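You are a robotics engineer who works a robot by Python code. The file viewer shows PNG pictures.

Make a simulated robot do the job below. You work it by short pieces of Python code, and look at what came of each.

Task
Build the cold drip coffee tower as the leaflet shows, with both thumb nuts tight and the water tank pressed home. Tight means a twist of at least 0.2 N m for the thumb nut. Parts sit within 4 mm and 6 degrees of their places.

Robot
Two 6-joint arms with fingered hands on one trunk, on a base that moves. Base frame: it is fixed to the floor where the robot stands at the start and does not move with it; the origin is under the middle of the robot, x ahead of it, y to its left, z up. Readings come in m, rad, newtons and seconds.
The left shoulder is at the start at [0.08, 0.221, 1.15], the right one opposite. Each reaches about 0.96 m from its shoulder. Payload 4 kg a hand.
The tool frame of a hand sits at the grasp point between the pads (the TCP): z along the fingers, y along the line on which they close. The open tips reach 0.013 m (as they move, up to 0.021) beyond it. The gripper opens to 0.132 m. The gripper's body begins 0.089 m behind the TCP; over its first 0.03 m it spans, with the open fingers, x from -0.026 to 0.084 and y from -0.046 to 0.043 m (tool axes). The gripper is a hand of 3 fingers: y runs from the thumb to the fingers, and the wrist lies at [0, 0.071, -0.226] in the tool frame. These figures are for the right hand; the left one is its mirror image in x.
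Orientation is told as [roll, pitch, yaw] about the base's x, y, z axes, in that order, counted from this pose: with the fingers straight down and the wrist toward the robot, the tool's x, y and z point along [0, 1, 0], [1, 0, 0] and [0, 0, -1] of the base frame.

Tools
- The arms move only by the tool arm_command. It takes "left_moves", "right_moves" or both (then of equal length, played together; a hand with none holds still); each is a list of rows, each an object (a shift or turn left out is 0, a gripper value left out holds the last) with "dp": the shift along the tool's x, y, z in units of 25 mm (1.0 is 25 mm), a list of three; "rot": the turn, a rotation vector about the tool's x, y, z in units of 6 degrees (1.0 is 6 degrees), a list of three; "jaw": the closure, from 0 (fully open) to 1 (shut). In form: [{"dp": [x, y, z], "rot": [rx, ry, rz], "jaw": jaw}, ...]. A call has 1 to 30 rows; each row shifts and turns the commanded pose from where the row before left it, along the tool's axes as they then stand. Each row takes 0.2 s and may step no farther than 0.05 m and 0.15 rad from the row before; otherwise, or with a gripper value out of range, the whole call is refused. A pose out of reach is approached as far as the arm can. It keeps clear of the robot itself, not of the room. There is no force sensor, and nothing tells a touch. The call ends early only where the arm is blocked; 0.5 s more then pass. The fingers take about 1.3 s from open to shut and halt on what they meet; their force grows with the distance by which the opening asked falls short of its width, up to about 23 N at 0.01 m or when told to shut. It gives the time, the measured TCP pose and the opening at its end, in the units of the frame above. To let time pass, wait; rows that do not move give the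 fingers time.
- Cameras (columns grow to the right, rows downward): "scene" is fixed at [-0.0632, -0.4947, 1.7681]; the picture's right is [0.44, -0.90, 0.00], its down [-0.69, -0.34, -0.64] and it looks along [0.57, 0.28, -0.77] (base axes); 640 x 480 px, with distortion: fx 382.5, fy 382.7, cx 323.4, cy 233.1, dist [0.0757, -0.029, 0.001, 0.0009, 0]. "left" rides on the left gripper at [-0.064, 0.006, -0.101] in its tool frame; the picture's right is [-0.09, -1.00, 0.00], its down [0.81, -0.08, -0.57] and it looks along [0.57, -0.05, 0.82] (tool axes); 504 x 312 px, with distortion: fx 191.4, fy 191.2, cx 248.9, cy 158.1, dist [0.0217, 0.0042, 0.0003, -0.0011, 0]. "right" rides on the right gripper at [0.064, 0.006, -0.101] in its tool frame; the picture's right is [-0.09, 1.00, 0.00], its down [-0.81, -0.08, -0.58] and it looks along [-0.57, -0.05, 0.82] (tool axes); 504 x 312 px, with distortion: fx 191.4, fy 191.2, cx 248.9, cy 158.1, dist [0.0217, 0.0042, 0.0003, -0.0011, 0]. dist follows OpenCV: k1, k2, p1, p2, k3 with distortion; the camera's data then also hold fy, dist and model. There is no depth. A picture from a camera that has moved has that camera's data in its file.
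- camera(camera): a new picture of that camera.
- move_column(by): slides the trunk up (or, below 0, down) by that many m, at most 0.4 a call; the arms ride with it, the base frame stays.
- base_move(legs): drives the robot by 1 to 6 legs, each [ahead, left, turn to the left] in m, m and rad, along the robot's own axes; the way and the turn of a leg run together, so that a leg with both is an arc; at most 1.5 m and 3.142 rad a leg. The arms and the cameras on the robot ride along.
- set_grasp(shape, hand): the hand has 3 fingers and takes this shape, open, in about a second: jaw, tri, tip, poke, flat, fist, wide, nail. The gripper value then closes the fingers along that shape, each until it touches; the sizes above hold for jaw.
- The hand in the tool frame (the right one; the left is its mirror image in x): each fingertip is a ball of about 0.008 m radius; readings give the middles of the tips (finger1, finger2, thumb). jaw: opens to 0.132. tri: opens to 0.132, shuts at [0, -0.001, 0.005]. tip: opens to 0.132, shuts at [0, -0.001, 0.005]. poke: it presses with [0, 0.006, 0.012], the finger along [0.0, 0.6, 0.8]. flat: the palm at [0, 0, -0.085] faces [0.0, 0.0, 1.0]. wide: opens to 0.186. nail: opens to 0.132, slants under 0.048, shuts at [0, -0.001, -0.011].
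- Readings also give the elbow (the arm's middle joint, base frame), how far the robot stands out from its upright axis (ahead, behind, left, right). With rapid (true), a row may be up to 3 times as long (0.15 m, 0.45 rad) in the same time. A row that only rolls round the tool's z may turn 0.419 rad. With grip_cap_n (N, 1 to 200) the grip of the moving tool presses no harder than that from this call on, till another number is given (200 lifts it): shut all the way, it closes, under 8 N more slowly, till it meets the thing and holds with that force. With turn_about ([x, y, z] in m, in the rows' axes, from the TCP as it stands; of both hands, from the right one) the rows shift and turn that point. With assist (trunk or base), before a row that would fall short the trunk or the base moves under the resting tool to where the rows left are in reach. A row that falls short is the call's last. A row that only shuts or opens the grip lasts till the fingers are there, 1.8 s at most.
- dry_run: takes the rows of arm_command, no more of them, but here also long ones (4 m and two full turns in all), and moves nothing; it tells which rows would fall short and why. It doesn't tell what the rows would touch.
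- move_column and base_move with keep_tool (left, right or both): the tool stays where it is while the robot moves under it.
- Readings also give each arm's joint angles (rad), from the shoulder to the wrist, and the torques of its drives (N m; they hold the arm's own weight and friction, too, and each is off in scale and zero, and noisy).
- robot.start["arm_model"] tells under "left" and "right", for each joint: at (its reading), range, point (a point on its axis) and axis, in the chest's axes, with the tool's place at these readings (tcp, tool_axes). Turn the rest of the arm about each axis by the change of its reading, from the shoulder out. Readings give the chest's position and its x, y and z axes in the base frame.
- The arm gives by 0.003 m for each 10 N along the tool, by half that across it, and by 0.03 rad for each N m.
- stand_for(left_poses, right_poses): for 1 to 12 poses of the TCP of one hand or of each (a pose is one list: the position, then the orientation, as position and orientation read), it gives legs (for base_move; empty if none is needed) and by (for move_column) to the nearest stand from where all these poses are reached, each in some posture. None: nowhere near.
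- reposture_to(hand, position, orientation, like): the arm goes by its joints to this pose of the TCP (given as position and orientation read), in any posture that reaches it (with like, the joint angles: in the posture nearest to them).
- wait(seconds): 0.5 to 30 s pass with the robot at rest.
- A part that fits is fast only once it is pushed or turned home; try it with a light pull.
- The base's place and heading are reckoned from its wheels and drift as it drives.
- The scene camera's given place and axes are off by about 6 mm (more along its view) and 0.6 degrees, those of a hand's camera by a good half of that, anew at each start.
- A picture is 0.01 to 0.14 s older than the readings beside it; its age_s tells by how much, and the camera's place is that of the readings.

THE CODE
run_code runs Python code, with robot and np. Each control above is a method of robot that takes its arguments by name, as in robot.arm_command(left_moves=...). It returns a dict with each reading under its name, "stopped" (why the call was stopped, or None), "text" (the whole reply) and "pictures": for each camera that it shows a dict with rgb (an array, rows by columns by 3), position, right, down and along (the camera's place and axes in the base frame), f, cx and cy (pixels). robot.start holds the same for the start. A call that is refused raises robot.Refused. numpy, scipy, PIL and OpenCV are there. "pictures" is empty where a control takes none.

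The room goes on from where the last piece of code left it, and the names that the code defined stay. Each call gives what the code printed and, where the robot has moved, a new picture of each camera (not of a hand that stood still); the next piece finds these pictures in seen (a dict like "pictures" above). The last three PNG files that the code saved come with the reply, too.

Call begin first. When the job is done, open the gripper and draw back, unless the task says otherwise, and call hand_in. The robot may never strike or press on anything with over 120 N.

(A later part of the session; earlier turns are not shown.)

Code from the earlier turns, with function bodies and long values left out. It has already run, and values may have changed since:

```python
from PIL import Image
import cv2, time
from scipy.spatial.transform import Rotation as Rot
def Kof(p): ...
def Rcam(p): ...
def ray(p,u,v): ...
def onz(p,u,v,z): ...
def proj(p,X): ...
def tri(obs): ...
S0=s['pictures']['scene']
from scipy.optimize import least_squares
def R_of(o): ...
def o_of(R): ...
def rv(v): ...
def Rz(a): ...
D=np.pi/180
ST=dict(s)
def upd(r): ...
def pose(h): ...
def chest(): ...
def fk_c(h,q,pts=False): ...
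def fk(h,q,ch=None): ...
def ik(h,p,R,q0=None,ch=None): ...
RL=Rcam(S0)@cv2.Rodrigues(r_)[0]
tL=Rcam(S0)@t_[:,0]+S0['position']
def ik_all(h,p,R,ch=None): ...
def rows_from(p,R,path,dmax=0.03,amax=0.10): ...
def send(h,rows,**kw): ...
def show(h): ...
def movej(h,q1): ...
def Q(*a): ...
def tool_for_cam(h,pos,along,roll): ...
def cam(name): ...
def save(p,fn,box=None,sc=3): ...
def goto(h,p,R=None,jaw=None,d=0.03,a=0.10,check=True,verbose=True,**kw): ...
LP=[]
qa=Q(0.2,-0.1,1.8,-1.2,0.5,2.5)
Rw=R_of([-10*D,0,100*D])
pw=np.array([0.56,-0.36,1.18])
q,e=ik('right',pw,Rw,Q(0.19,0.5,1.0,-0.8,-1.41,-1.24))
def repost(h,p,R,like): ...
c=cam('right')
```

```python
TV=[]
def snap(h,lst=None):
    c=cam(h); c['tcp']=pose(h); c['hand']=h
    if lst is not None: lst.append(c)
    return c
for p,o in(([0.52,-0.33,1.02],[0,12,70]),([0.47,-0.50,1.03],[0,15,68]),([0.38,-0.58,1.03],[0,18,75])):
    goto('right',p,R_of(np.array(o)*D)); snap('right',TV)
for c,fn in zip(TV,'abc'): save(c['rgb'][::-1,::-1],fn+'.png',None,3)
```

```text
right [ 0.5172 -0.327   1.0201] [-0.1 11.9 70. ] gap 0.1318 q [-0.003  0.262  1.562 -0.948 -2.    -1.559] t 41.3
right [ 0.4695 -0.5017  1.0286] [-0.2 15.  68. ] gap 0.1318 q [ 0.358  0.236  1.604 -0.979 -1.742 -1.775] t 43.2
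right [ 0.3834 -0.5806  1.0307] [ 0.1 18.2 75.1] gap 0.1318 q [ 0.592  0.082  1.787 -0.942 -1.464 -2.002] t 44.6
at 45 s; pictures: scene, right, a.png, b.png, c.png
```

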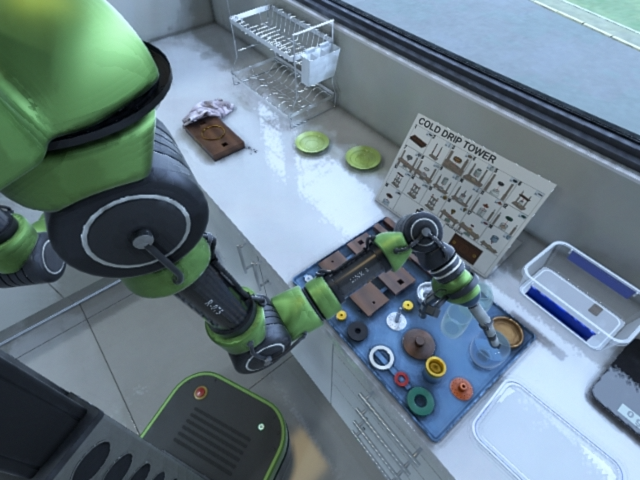

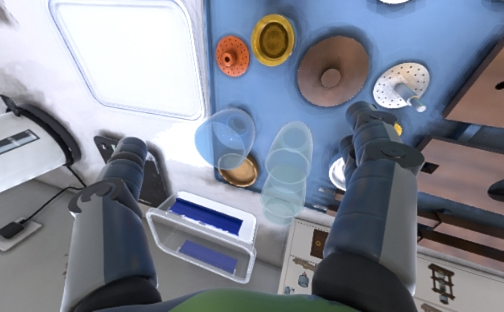

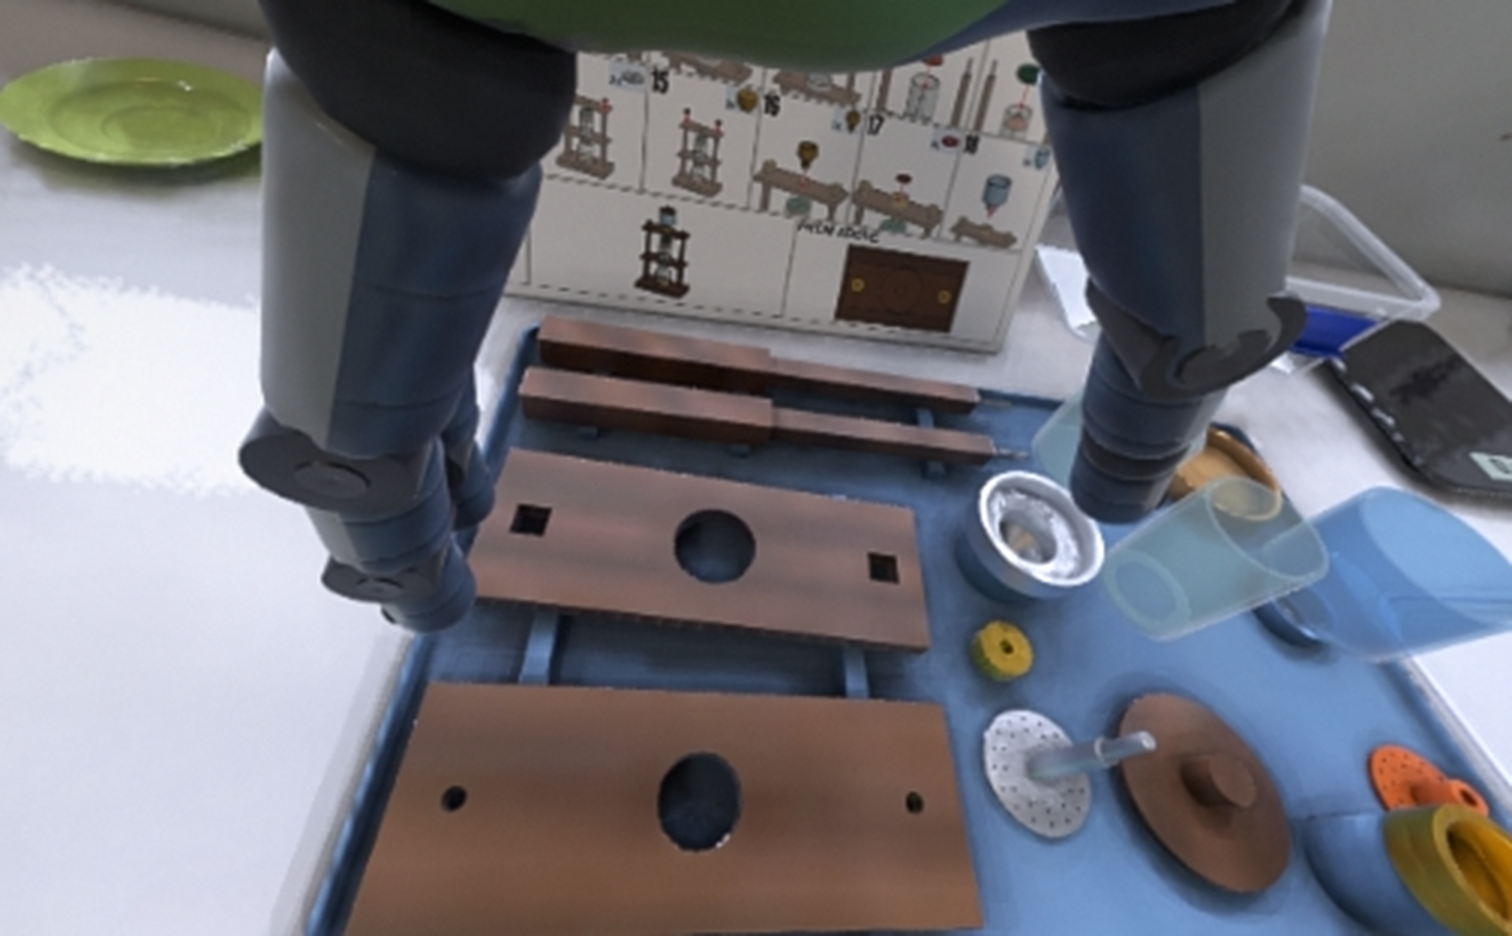

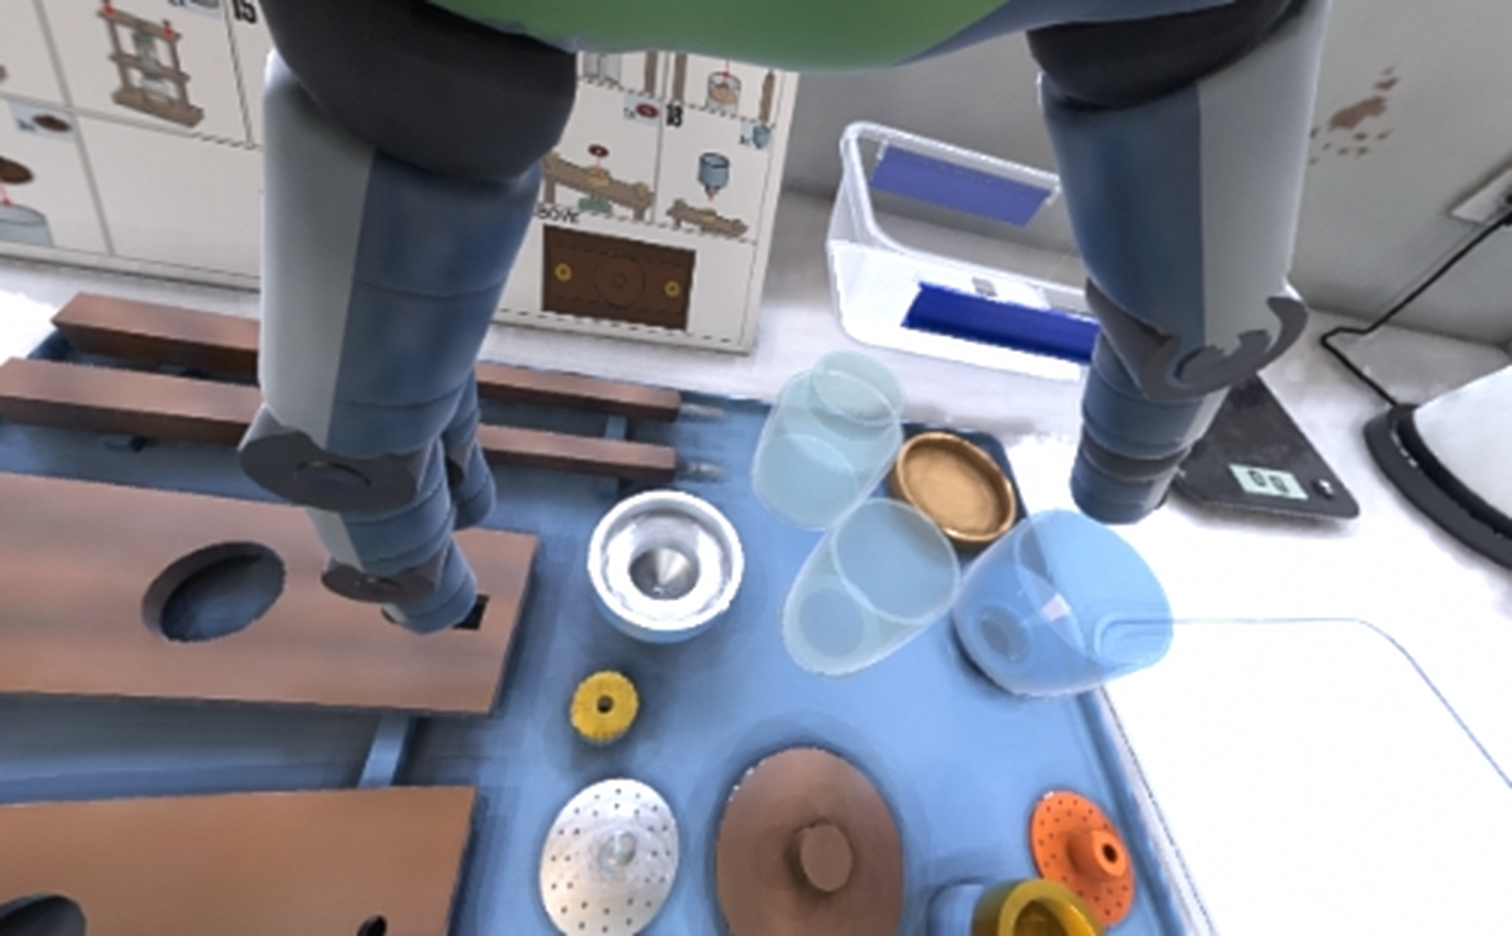

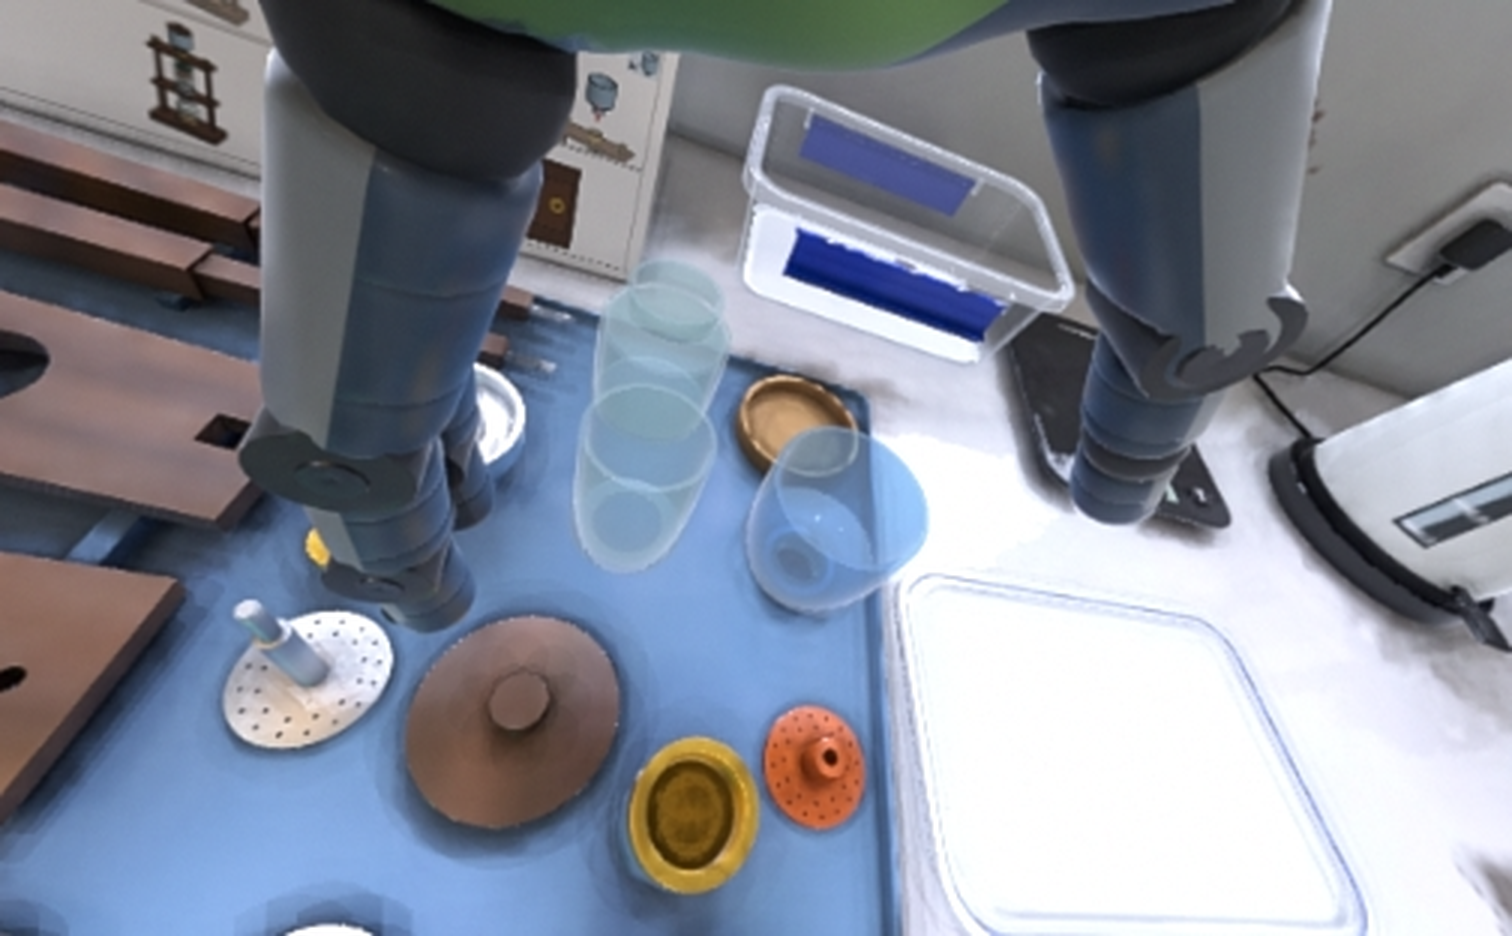

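```python
for p,o in(([0.40,-0.50,1.02],[0,0,110]),([0.60,-0.48,1.02],[-10,-10,115]),([0.68,-0.42,1.02],[-25,0,150]),([0.68,-0.30,1.04],[-10,-15,100]),([0.40,-0.30,1.0],[0,0,130])):
    try:
        goto('right',p,R_of(np.array(o)*D)); snap('right',TV)
    except Exception as e: print(e)
for c,fn in zip([TV[3],TV[5],TV[-1]],'abc'): save(c['rgb'][::-1,::-1],fn+'.png',None,3)
```

```text
right [ 0.3983 -0.4988  1.0203] [ -0.2  -0.4 110.1] gap 0.1318 q [ 0.63  -0.021  1.972 -0.368 -1.361 -2.583] t 47.0
right [ 0.5994 -0.4817  1.0196] [ -9.7 -10.  115. ] gap 0.1318 q [ 0.485  0.429  1.388 -0.209 -1.309 -2.416] t 49.1
right [ 0.6818 -0.4209  1.0204] [-25.    0.3 149.6] gap 0.1318 q [ 0.464  0.469  1.248  0.344 -0.979 -3.   ] t 51.0
right [ 0.6802 -0.2994  1.039 ] [ -9.9 -15.1 100.2] gap 0.1318 q [ 0.133  0.527  1.297 -0.374 -1.548 -1.843] t 53.5
right [ 0.3983 -0.299   1.    ] [ -0.2   0.1 130.1] gap 0.1318 q [ 0.094 -0.274  2.15  -0.478 -1.36  -2.388] t 56.2
at 56 s; pictures: scene, right, a.png, b.png, c.png
```

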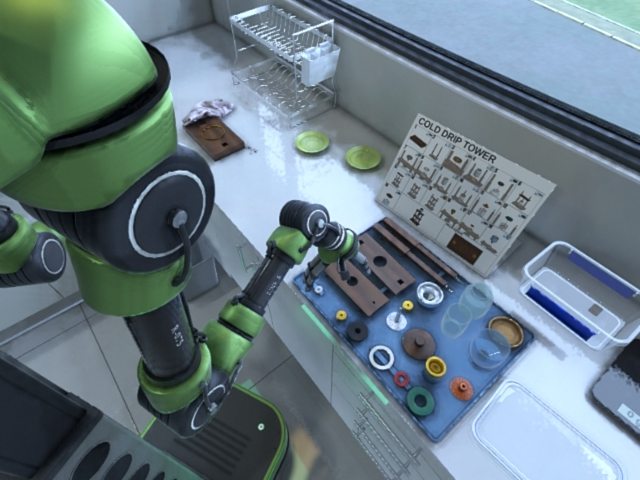

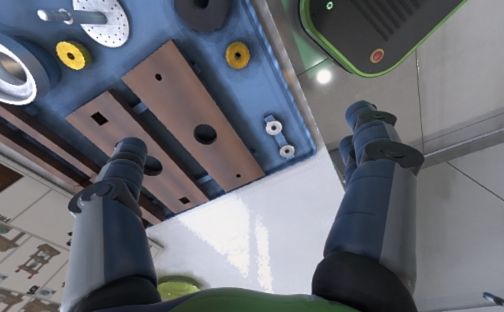

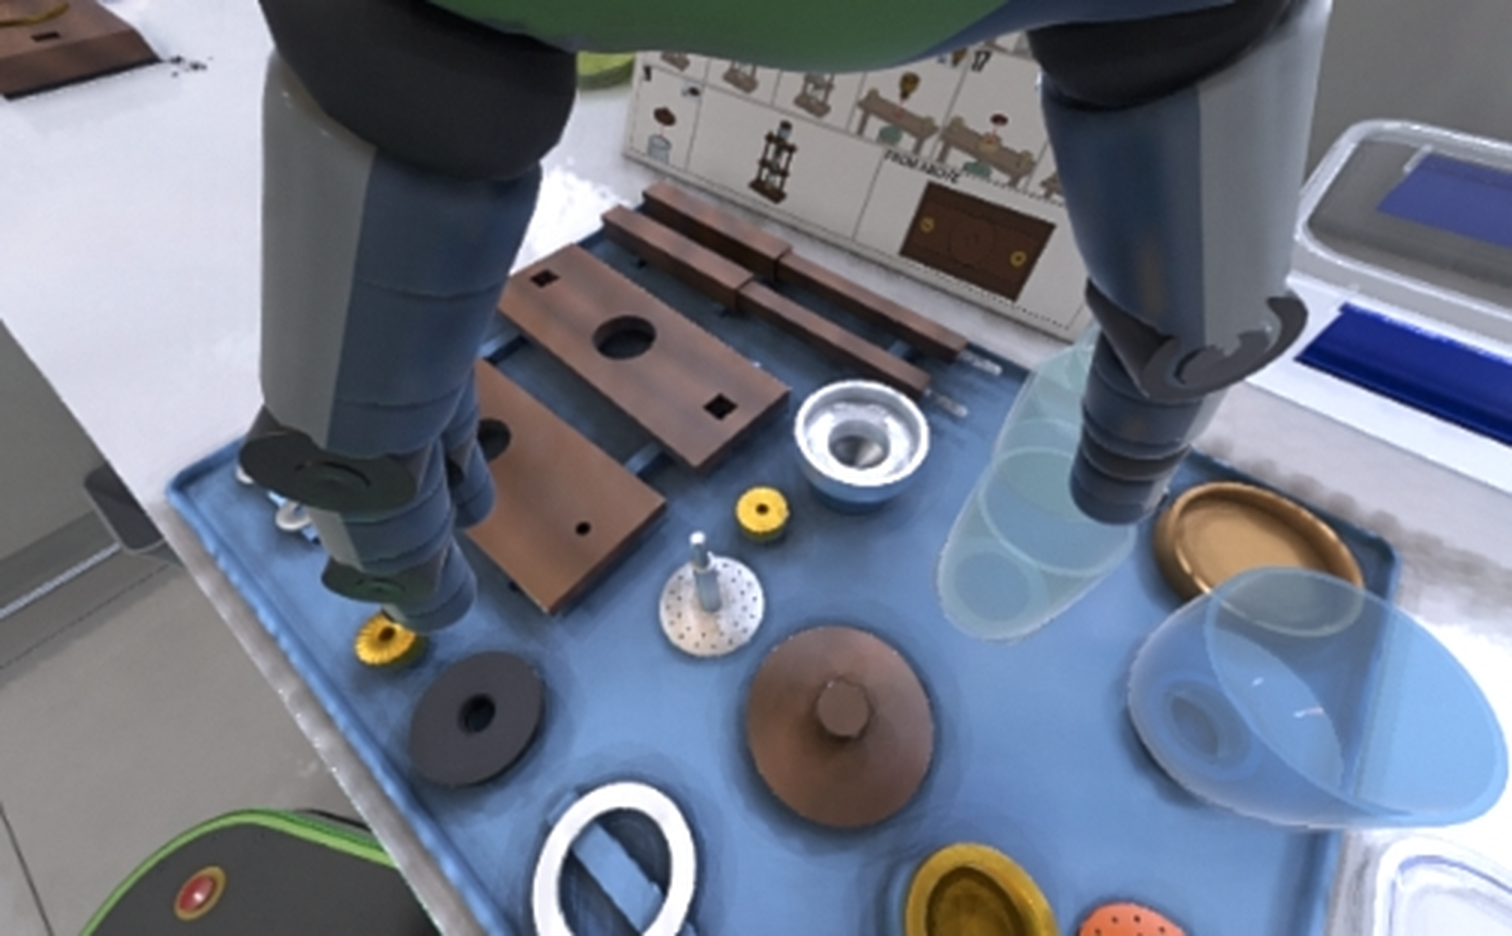

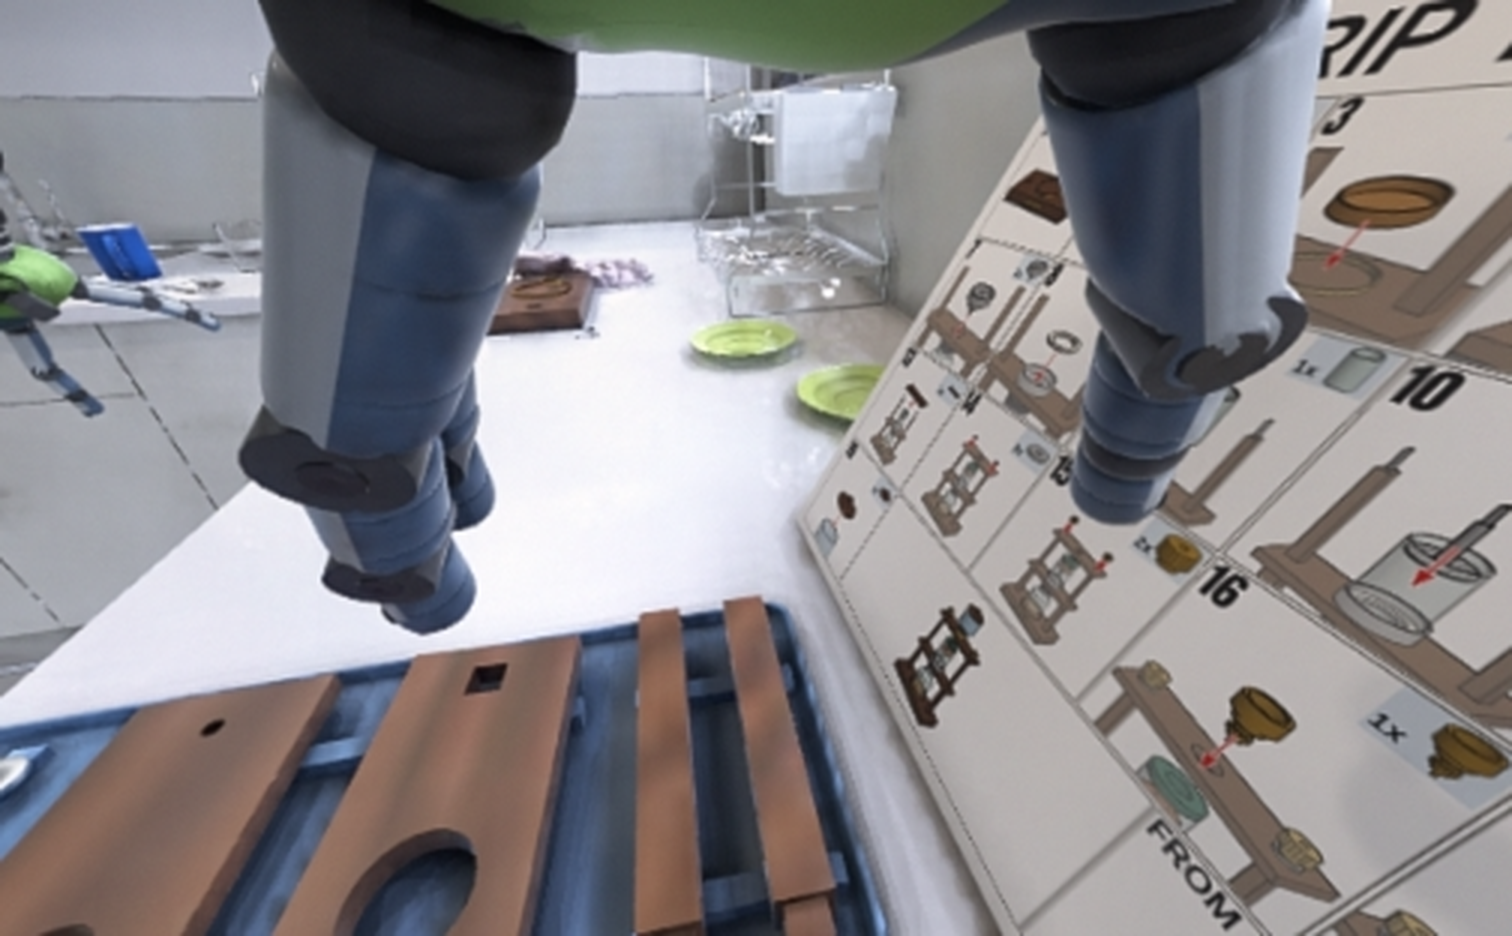

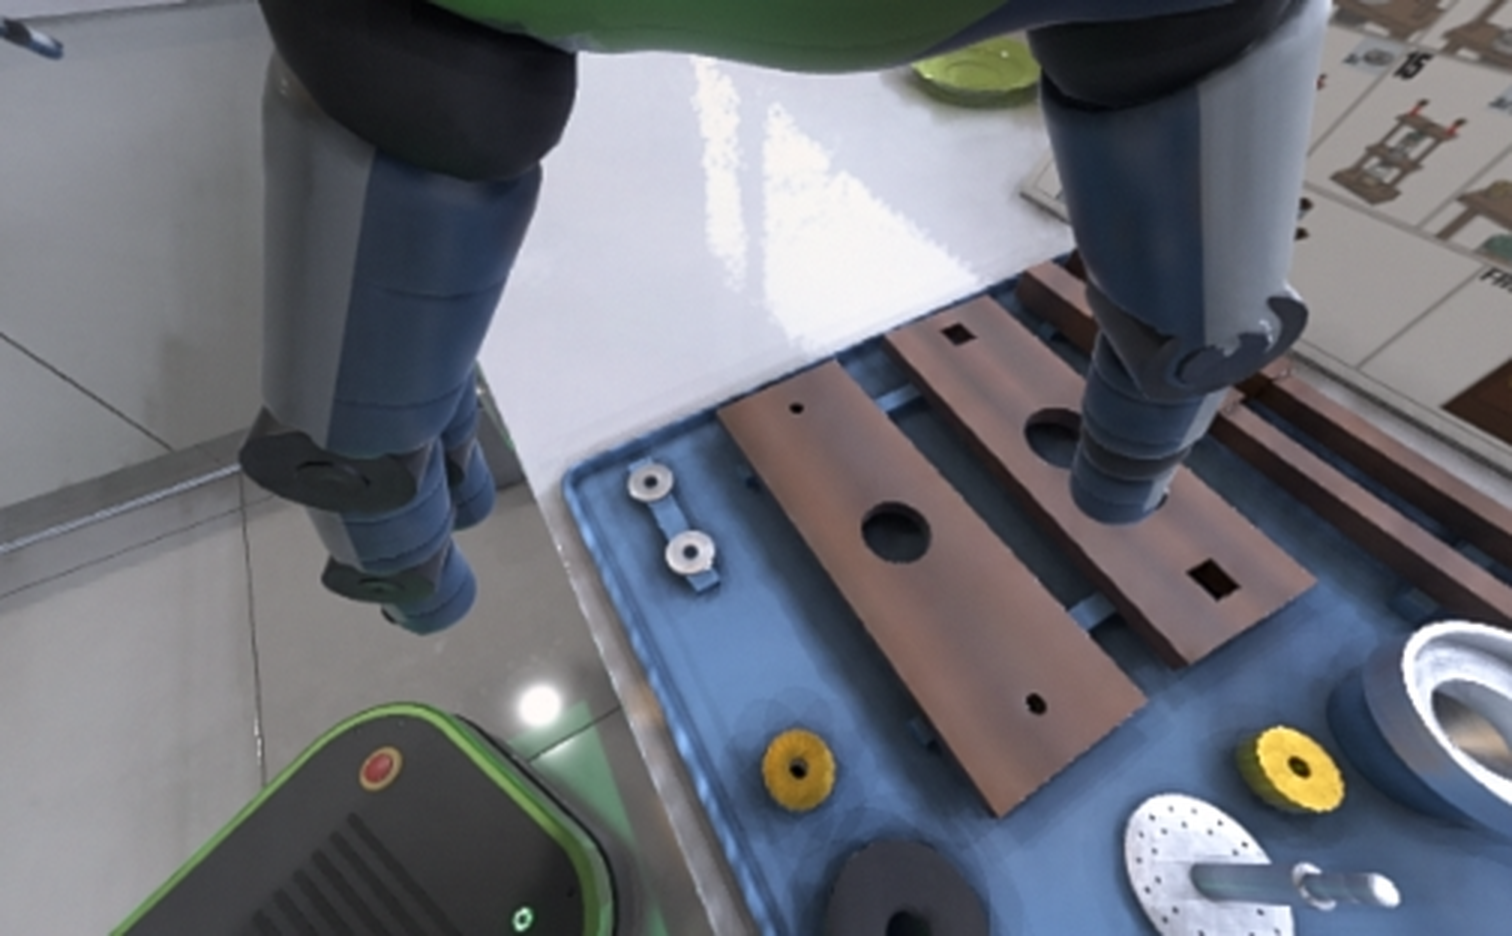

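```python
MASK={}
m=np.ones((312,504),np.uint8)
cv2.fillPoly(m,[np.array([[55,312],[62,190],[100,165],[115,130],[152,132],[152,215],[165,290],[240,283],[308,288],[310,262],[335,195],[335,132],[345,95],[380,95],[404,110],[430,145],[422,312]])],0)
MASK['right']=m
HE={'right':np.zeros(6),'left':np.zeros(6),'scene':np.zeros(6)}
def corr(c,x):
    d=dict(c); Rc=Rot.from_matrix(Rcam(c)).as_matrix(); R2=Rc@rv(x[3:6])
    d['position']=np.array(c['position'])+Rc@x[:3]; d['right'],d['down'],d['along']=R2.T; return d
def fproj(p,X):
    Y=(np.asarray(X)-p['position'])@Rcam(p); x=Y[...,0]/Y[...,2]; y=Y[...,1]/Y[...,2]; k1,k2,p1,p2,k3=p['dist']
    r2=x*x+y*y; f=1+k1*r2+k2*r2*r2
    return np.stack([p['f']*(x*f+2*p1*x*y+p2*(r2+2*x*x))+p['cx'],p['fy']*(y*f+p1*(r2+2*y*y)+2*p2*x*y)+p['cy']],-1),Y[...,2]
def rect(c,O,ex,ey,W,H,res,mask=None,interp=cv2.INTER_CUBIC):
    gx,gy=np.meshgrid(np.arange(W)*res,np.arange(H)*res)
    X=O+gx[...,None]*np.array(ex)+gy[...,None]*np.array(ey)
    uv,z=fproj(c,X); uv=uv.astype(np.float32); uv[z<0.02]=-100
    img=cv2.remap(c['rgb'],uv[...,0],uv[...,1],interp)
    mk=cv2.remap(mask if mask is not None else np.ones(c['rgb'].shape[:2],np.uint8),uv[...,0],uv[...,1],cv2.INTER_NEAREST)
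    return img,mk,z
def leaf_match(views,masks,RLx,tLx,srch=10,hw=14):
    res=0.001; O=tLx+RLx[:,1]*0.297
    Rs=[rect(c,O,RLx[:,0],-RLx[:,1],420,297,res,m) for c,m in zip(views,masks)]
    G=[cv2.GaussianBlur(cv2.cvtColor(r[0],cv2.COLOR_RGB2GRAY).astype(np.float32),(0,0),1.0) for r in Rs]
    V=[cv2.erode(r[1],np.ones((2*hw+9,2*hw+9),np.uint8),borderValue=0,borderType=cv2.BORDER_CONSTANT) for r in Rs]
    tracks=[]
    for y in range(30,280,14):
        for x in range(28,395,14):
            vis=[i for i in range(len(views)) if V[i][y,x]]
            if len(vis)<2: continue
            ref=min(vis,key=lambda i:Rs[i][2][y,x]); T=G[ref][y-hw:y+hw+1,x-hw:x+hw+1]
            gy_,gx_=np.gradient(T); ev=np.linalg.eigvalsh([[(gx_**2).mean(),(gx_*gy_).mean()],[(gx_*gy_).mean(),(gy_**2).mean()]])
            if ev[0]<12: continue
            tr=[]
            for i in vis:
                if i==ref: dx=dy=0
                else:
                    x0=max(0,x-hw-srch);y0=max(0,y-hw-srch)
                    M=cv2.matchTemplate(G[i][y0:y+hw+srch+1,x0:x+hw+srch+1],T,cv2.TM_CCOEFF_NORMED)
                    j,k=np.unravel_index(M.argmax(),M.shape)
                    if M[j,k]<0.88 or j in(0,M.shape[0]-1) or k in(0,M.shape[1]-1): continue
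                    A=np.array([[a*a,b*b,a*b,a,b,1] for b in(-1,0,1) for a in(-1,0,1)],float); cf=np.linalg.lstsq(A,M[j-1:j+2,k-1:k+2].ravel(),rcond=None)[0]
                    sx,sy=np.linalg.solve([[2*cf[0],cf[2]],[cf[2],2*cf[1]]],-cf[3:5])
                    dx=x0+k+sx+hw-x; dy=y0+j+sy+hw-y
                X=O+RLx[:,0]*(x+dx)*res-RLx[:,1]*(y+dy)*res
                tr.append((i,fproj(views[i],X)[0]))
            if len(tr)>=2: tracks.append(tr)
    return tracks,Rs
def rays(p,uv):
    x=cv2.undistortPoints(np.array(uv,float).reshape(-1,1,2),Kof(p),np.array(p['dist'],float))[:,0]
    return np.c_[x,np.ones(len(x))]
def calib(raw,names,tracks,RLx,tLx,fix=(),sig=(0.0005,0.001)):
    n=len(raw); vi=np.array([i for t in tracks for i,_ in t]); ti=np.array([k for k,t in enumerate(tracks) for _ in t])
    dc=np.array([rays(raw[i],uv)[0] for t in tracks for i,uv in t]); hs=sorted(set(names))
    def unpack(x):
        he={h:(HE[h] if h in fix else x[3+6*k:9+6*k]) for k,h in enumerate(hs)}; per=x[3+6*len(hs):].reshape(n,6)
        Rn=RLx@rv([x[0],x[1],0]); return he,per,Rn,tLx+RLx[:,2]*x[2]
    def f(x):
        he,per,Rn,tn=unpack(x)
        cs=[corr(c,he[h]+per[i]) for i,(c,h) in enumerate(zip(raw,names))]
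        Pc=np.array([c['position'] for c in cs])[vi]; Rc=np.array([Rcam(c) for c in cs])[vi]
        d=np.einsum('nij,nj->ni',Rc,dc); lam=((tn-Pc)@Rn[:,2])/(d@Rn[:,2]); X=Pc+d*lam[:,None]
        w=1/lam**2; Xm=np.stack([np.bincount(ti,X[:,k]*w)/np.bincount(ti,w) for k in range(3)],1)[ti]
        Y=np.einsum('nji,nj->ni',Rc,Xm-Pc); e=(Y[:,:2]/Y[:,2:]-dc[:,:2])*np.array([c['f'] for c in raw])[vi][:,None]
        e=e/0.25; e=e/(1+(e/2)**2)**0.25
        return np.r_[e.ravel(),(per[:,:3]/sig[0]).ravel(),(per[:,3:]/sig[1]).ravel(),np.concatenate([x[3+6*k:9+6*k]/np.array([.006]*3+[.01]*3) for k in range(len(hs))])]
    x0=np.zeros(3+6*len(hs)+6*n)
    for k,h in enumerate(hs): x0[3+6*k:9+6*k]=HE[h]
    r=least_squares(f,x0,x_scale=0.001)
    he,per,Rn,tn=unpack(r.x); e=r.fun[:2*len(vi)]*0.25
    cov=np.linalg.inv(r.jac.T@r.jac)
    print('rms px',e.std(),'n',len(vi),np.bincount(vi,minlength=n)); print('sd',np.sqrt(np.diag(cov))[3:3+6*len(hs)]*1e3)
    return he,per,Rn,tn
raw=LP+[TV[i] for i in(0,1,3,4,5,6,7)]; names=['right']*len(raw)
RLx,tLx=RL.copy(),tL.copy()
for it in range(3):
    views=[corr(c,HE['right']) for c in raw]
    tracks,Rs=leaf_match(views,[MASK['right']]*len(raw),RLx,tLx,srch=12 if it==0 else 6)
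    he,per,RLx,tLx=calib(raw,names,tracks,RLx,tLx); HE.update(he); print(he['right']*1e3,tLx)
print(per*1e3)
```

```text
rms px 0.07382028558577579 n 818 [137 120  66  57  38  57  16  27 133  96  69   2]
sd [0.2355 0.2748 0.4632 0.8426 0.5823 1.0694]
[ 5.5881  3.6993 -4.1391  2.707  -3.1209  0.7907] [ 0.8203 -0.2533  0.8584]
rms px 0.05423382833166064 n 1076 [159 153 126  61  81  98  36  41 158  94  67   2]
sd [0.2146 0.2498 0.4542 0.7345 0.4827 1.0343]
[ 5.6354  3.8536 -4.2245  3.1987 -3.3733  0.7069] [ 0.8202 -0.2532  0.8585]
rms px 0.05444886326391801 n 1073 [159 153 126  61  81  97  36  41 157  94  67   1]
sd [0.2149 0.2507 0.4552 0.736  0.4837 1.0496]
[ 5.6246  3.8613 -4.2131  3.2104 -3.3728  0.593 ] [ 0.8202 -0.2532  0.8584]
[[ 0.5909 -0.3645 -0.1954  0.195   0.6773 -0.673 ]
 [ 0.0157  0.1973 -0.0521 -0.2629  1.1166 -0.0579]
 [-0.4493  0.1824  0.1342 -0.0415 -1.6785  0.1106]
 [ 0.0326 -0.485  -0.0247  0.6317 -0.2542 -0.72  ]
 [ 0.0214  0.7923 -0.8415 -0.8855  0.2437  0.5439]
 [-0.0184 -0.5823 -0.3491  0.6247 -0.0291  0.8355]
 [ 0.2143  0.21    0.494   0.0733 -0.3807  0.1439]
 [ 0.5338 -0.081  -0.0746  0.1626  1.0167 -0.7031]
 [-0.6257  0.2025  0.6529 -0.2185 -0.5154 -0.3826]
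 [-0.1419  0.8361 -0.6463 -1.4362 -0.4453  0.1001]
 [-0.0803 -0.4434  0.7772  0.5837  0.1504  0.1751]
 [-0.0543 -0.4378  0.096   0.6058  0.0649  0.6332]]
at 56 s; pictures: none, as the robot has not moved
```

```python
def C(c): return corr(c,HE[c.get('hand','right')])
def overlay(c,curves,fn=None,box=None,sc=3,flip=False,cols=None,img=None):
    H,W=c['rgb'].shape[:2]; box=box or (0,0,W,H); box=[int(b) for b in box]
    im=np.array(Image.fromarray(c['rgb']).crop(box).resize((int((box[2]-box[0])*sc),int((box[3]-box[1])*sc)),Image.BICUBIC))
    for k,X in enumerate(curves):
        uv,z=fproj(c,np.atleast_2d(X)); uv=(uv+0.5-box[:2])*sc-0.5
        col=(cols[k] if cols else [(255,0,0),(0,255,0),(255,255,0),(255,0,255),(0,255,255)][k%5])
        for (u,v),zz in zip(uv,z):
            if zz>0 and abs(u)<1e4 and abs(v)<1e4: cv2.circle(im,(int(round(u*8)),int(round(v*8))),10 if len(uv)>1 else 24,col,-1,cv2.LINE_AA,3)
    if flip: im=im[::-1,::-1]
    if fn: Image.fromarray(im).save(fn)
    return im
def circ(c,r,n=60,R=None):
    t=np.linspace(0,2*np.pi,n,endpoint=False); L=np.c_[r*np.cos(t),r*np.sin(t),0*t]
    return np.array(c)+(L if R is None else L@R.T)
def ball(cam_,X,r):
    d=X-cam_['position']; L=np.linalg.norm(d); d/=L; a=np.cross(d,[0.3,0.5,0.8]);a/=np.linalg.norm(a)
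    return circ(X-d*r*r/L,r*np.sqrt(1-r*r/L/L),40,np.array([a,np.cross(d,a),d]).T)
c=C(TV[-1]); p,R=c['tcp']
overlay(c,[ball(c,p+R@t,0.008) for t in np.array(ST['right_fingertips'])],'a.png',(90,80,420,200),4.5)
# counter frame
A0=-24.5*D; EU=np.array([np.cos(A0),np.sin(A0),0]); EV=np.array([-np.sin(A0),np.cos(A0),0])
def uvz(u,v,z): return EU*u+EV*v+[0,0,z]
def to_uv(p): return np.array([p@EU,p@EV,p[2]])
def P3(c,x,y): return (C(c),503.5-(x-1)/3-0.5,311.5-(y-1)/3-0.5)   # from flipped x3 pictures
for nm,obs in dict(washer1=[(TV[7],650,481),(TV[5],0,0)],nut1=[(TV[7],798,768),(TV[3],386,637)],nut2=[(TV[7],1298,767),(TV[3],762,509),(TV[1],604,704),(TV[0],1007,648)],
   th1=[(TV[7],796,408),(TV[5],211,727),(TV[0],453,798)],th2=[(TV[7],1036,704),(TV[3],583,528),(TV[0],914,802)],
   sq1=[(TV[7],957,333),(TV[5],485,678),(TV[0],530,520),(TV[3],543,278)],sq2=[(TV[7],1213,579),(TV[0],883,567),(TV[3],720,407)],
   pin=[(TV[7],1385,890),(TV[3],697,539),(TV[0],1146,741),(TV[2],248,610)],knob=[(TV[3],842,707),(TV[2],519,699),(TV[1],826,857)],orange=[(TV[2],828,757),(TV[1],1108,853)]).items():
    if nm=='washer1': continue
    X,e=tri([P3(*o) for o in obs]); print(nm,X,to_uv(X),np.abs(e).max())
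```

```text
nut1 [ 0.3753 -0.3254  0.8686] [ 0.4765 -0.1405  0.8686] 0.4
nut2 [ 0.479  -0.4713  0.8708] [ 0.6313 -0.2302  0.8708] 0.7
th1 [ 0.5165 -0.2344  0.8736] [0.5672 0.0009 0.8736] 1.3
th2 [ 0.4456 -0.3886  0.8725] [ 0.5666 -0.1689  0.8725] 0.4
sq1 [ 0.6151 -0.2814  0.8756] [ 0.6764 -0.001   0.8756] 1.2
sq2 [ 0.5367 -0.432   0.8743] [ 0.6675 -0.1705  0.8743] 0.5
pin [ 0.4299 -0.4585  0.9241] [ 0.5813 -0.2389  0.9241] 1.3
knob [ 0.393  -0.5266  0.8799] [ 0.576  -0.3162  0.8799] 0.6
orange [ 0.3356 -0.6438  0.8729] [ 0.5724 -0.4466  0.8729] 0.1
at 56 s; pictures: a.png
```

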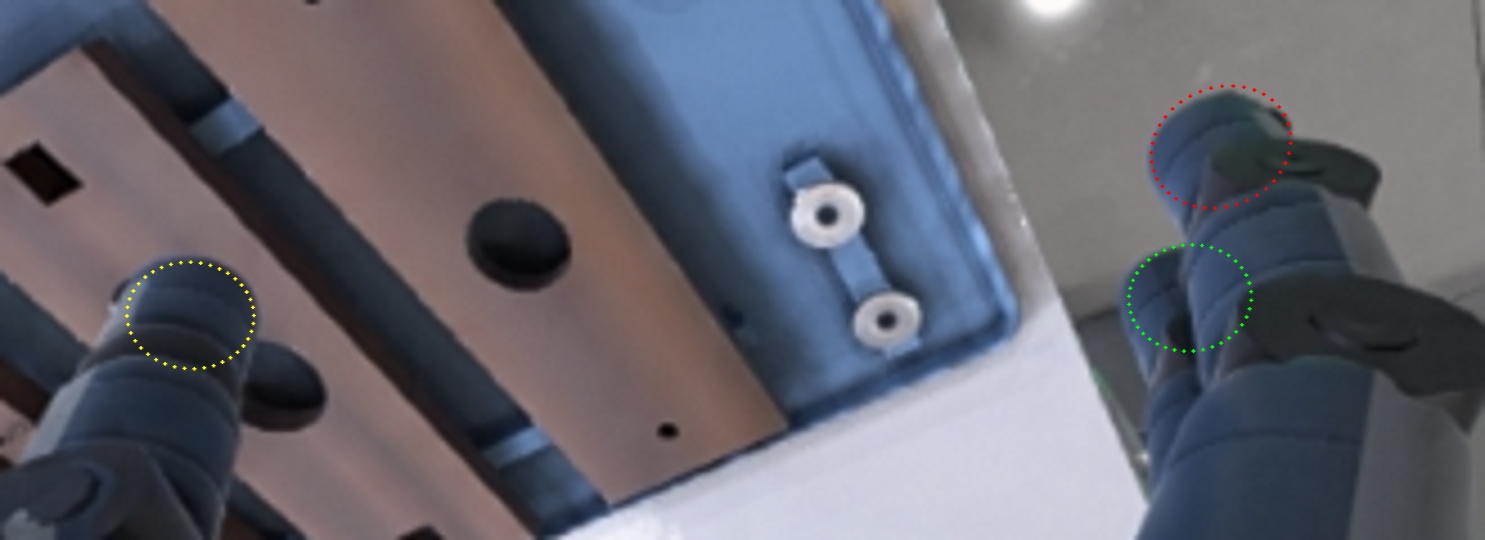

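```python
goto('right',[0.47,-0.28,1.12],R_of(np.array([-10,0,125])*D))
ql=Q(0.35,0.1,2.1,0.5,-1.6,2.2); print(fk('left',ql)[0],o_of(fk('left',ql)[1])/D)
movej('left',Q(0.6,0.0,2.1,-0.23,-1.6,-0.31))
movej('left',ql)
print(ST['stands out'])
r=upd(robot.base_move(legs=[[0,0,float(A0-ST['robot x, y, heading'][2])]])); print(r['stopped'],ST['robot x, y, heading'],ST['stands out']); show('left'); show('right')
```

```text
right [ 0.473  -0.2776  1.1184] [ -9.7   0.1 124.9] gap 0.1318 q [ 0.07  -0.019  2.278 -0.435 -1.658 -2.361] t 57.7
[0.5251 0.3401 1.1153] [-13.3816   1.6995 140.9375]
left [0.5086 0.5437 1.1446] [ 39.6 -58.6 -10.4] gap 0.1321 q [ 0.604  0.002  2.1   -0.229 -1.6   -0.307] t 60.8
left [0.5235 0.3379 1.1115] [-13.2   1.2 140.9] gap 0.1321 q [ 0.346  0.096  2.101  0.496 -1.6    2.203] t 70.1
[0.599, 0.29, 0.409, 0.354]
None [-0.0028, -0.0029, -0.427] [0.599, 0.29, 0.408, 0.355]
left [0.6181 0.0875 1.1106] [-13.2   1.2 116.2] gap 0.1321 q [ 0.344  0.096  2.101  0.494 -1.602  2.201] t 71.6
right [ 0.3115 -0.452   1.1181] [-10.    0.  100.3] gap 0.1318 q [ 0.073 -0.021  2.281 -0.429 -1.656 -2.363] t 71.6
at 72 s; pictures: scene, right, left
```

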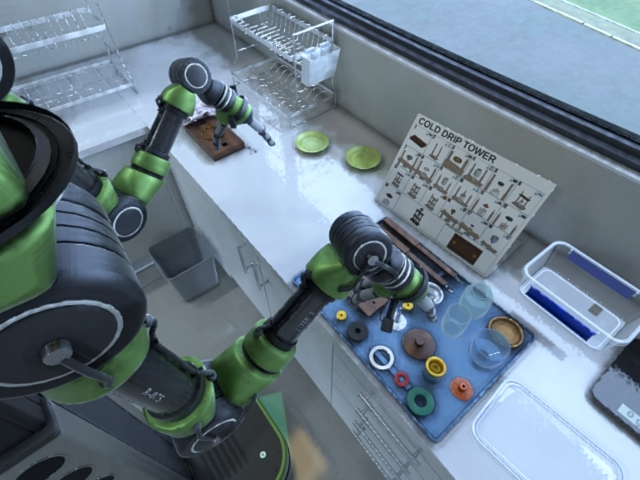

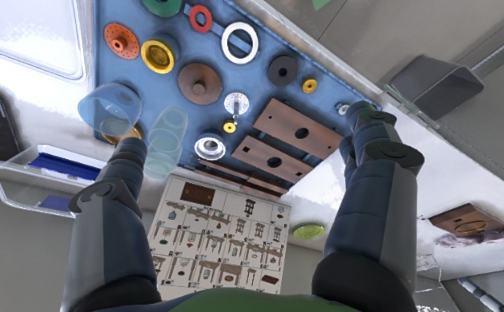

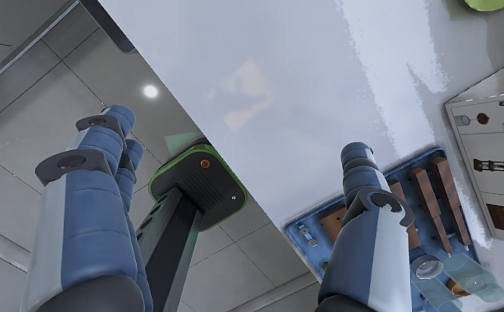

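```python
Lc=seen['left']; Rc_=seen['right']; Sc=seen['scene']
save(Lc,'a.png',None,3); save(Rc_,'b.png',None,3)
for z in(0.0,0.2,0.3): print(z,[to_uv(onz(Sc,u,v,z)) for u,v in[(148,250),(192,228),(215,260),(170,278),(187,302),(219,286)]])
print(tri([(Sc,262.5,454),(Lc,233.5,197.5)]))
def Ry(yaw,roll=0,pitch=0): return R_of(np.array([roll*D,pitch*D,yaw*D+A0]))
movej('left',Q(0.35,0.1,2.1,-0.5,-1.6,-2.2))
```

```text
0.0 [array([0.2288, 1.1995, 0.    ]), array([0.4972, 1.1925, 0.    ]), array([0.4851, 0.8945, 0.    ]), array([0.2405, 0.9427, 0.    ]), array([0.2428, 0.7493, 0.    ]), array([0.4168, 0.7291, 0.    ])]
0.2 [array([0.2196, 1.01  , 0.2   ]), array([0.4577, 1.0037, 0.2   ]), array([0.4469, 0.7394, 0.2   ]), array([0.23  , 0.7822, 0.2   ]), array([0.2321, 0.6107, 0.2   ]), array([0.3864, 0.5927, 0.2   ])]
0.3 [array([0.215 , 0.9152, 0.3   ]), array([0.4379, 0.9093, 0.3   ]), array([0.4278, 0.6619, 0.3   ]), array([0.2247, 0.7019, 0.3   ]), array([0.2267, 0.5414, 0.3   ]), array([0.3711, 0.5246, 0.3   ])]
(array([ 0.0866, -0.18  ,  0.2627]), [array([-2.9,  0.5]), array([ 1.6, -0.2])])
left [0.627  0.1705 1.1135] [  13.3    1.7 -125.4] gap 0.1321 q [ 0.351  0.101  2.103 -0.499 -1.602 -2.201] t 88.1
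at 88 s; pictures: scene, left, a.png, b.png
```

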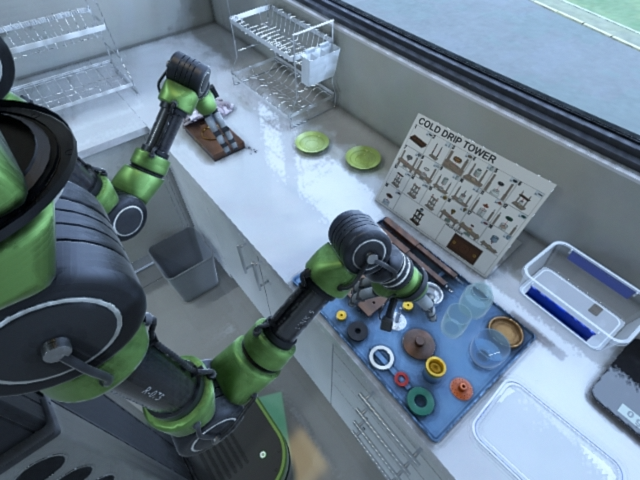

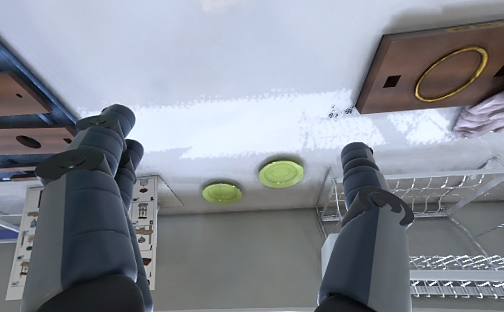

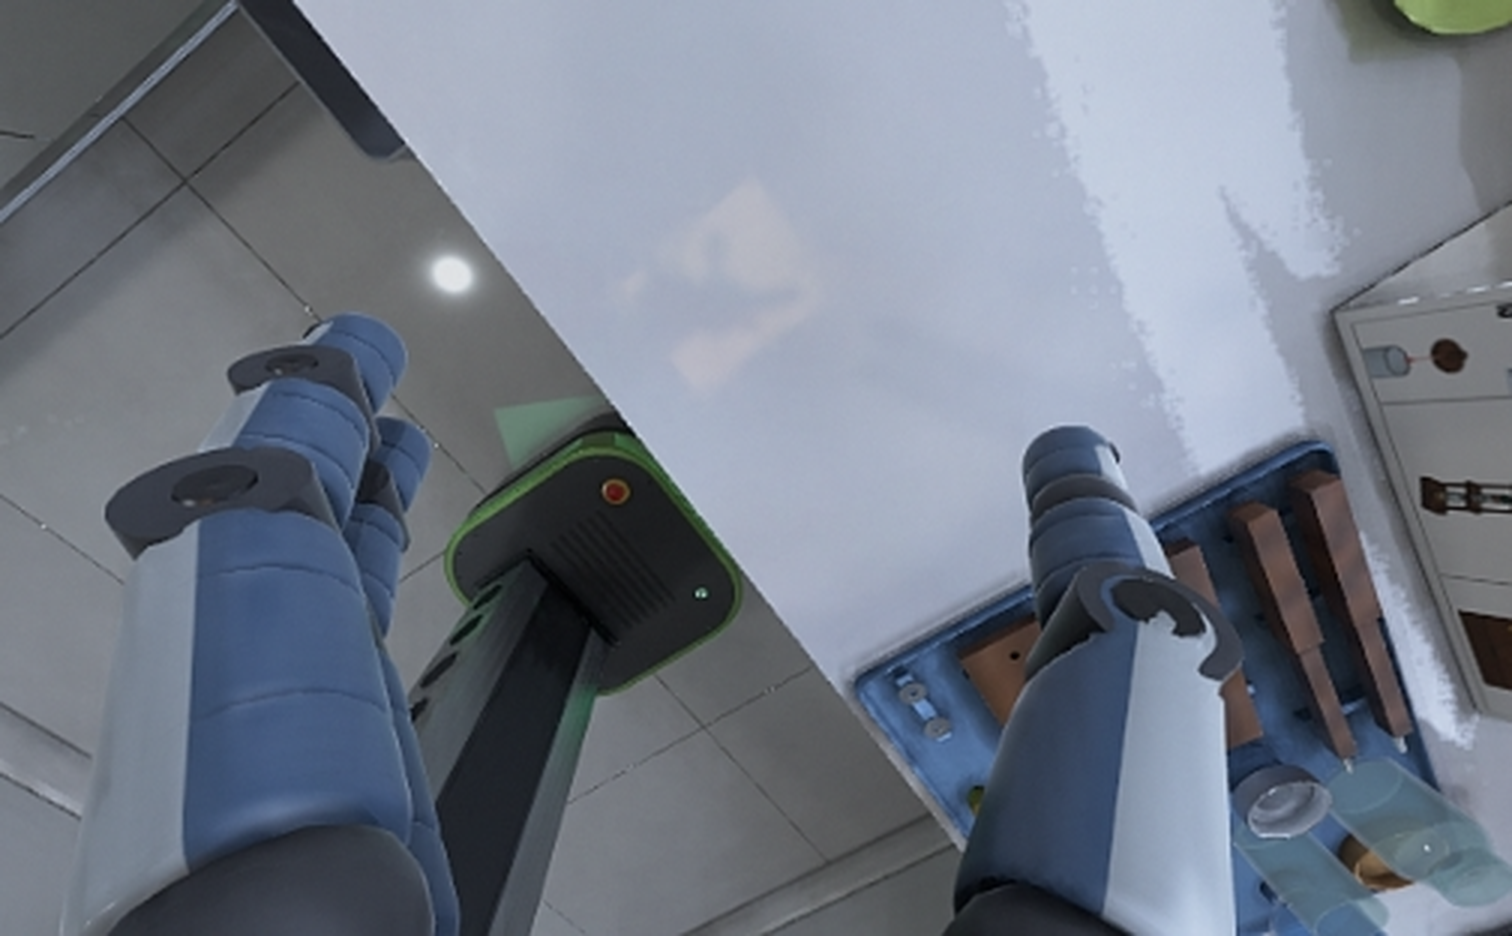

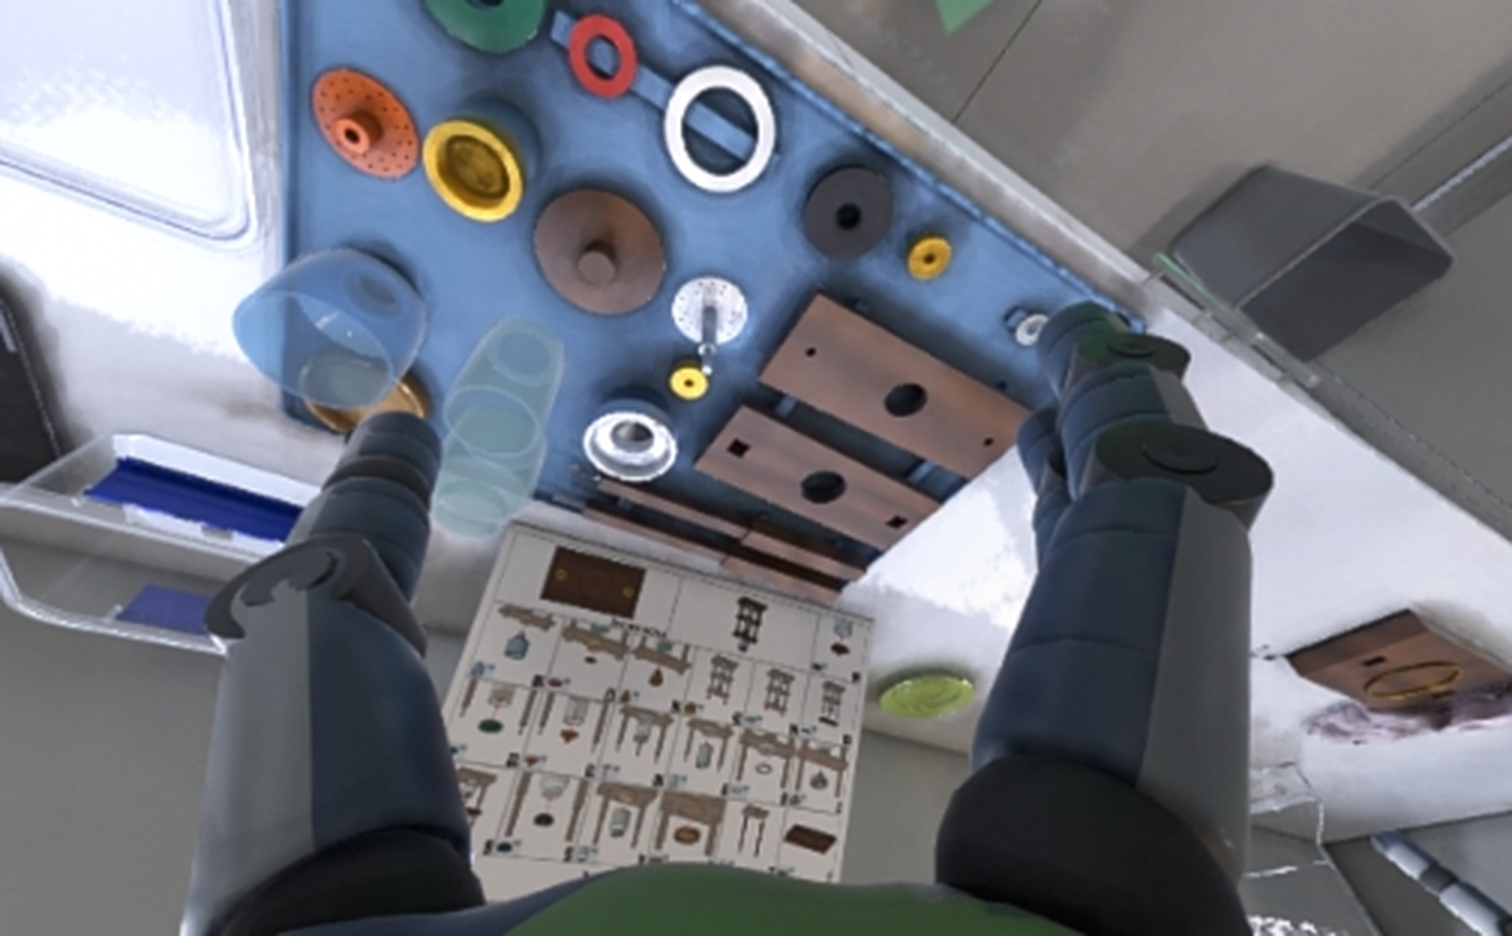

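```python
print([onz(S0,u,v,0.26) for u,v in[(205,373),(240,388),(270,403),(287,425),(185,385)]])
print([to_uv(onz(Lc,u/3,v/3,0.25)) for u,v in[(640,440),(690,500),(740,570),(600,435),(445,555),(680,660)]])
print([to_uv(onz(Lc,u/3,v/3,0.85)) for u,v in[(300,8),(600,380),(920,795)]])
```

```text
[array([0.2271, 0.1588, 0.26  ]), array([0.2384, 0.0045, 0.26  ]), array([ 0.2419, -0.1258,  0.26  ]), array([ 0.2056, -0.2188,  0.26  ]), array([0.1588, 0.199 , 0.26  ])]
[array([0.2388, 0.1895, 0.25  ]), array([0.2417, 0.0445, 0.25  ]), array([ 0.2323, -0.1334,  0.25  ]), array([0.1875, 0.2367, 0.25  ]), array([-0.1985,  0.2173,  0.25  ]), array([ 0.0083, -0.2392,  0.25  ])]
[array([0.4306, 0.5798, 0.85  ]), array([0.4311, 0.3508, 0.85  ]), array([ 0.4243, -0.1111,  0.85  ])]
at 88 s; pictures: none, as the robot has not moved
```

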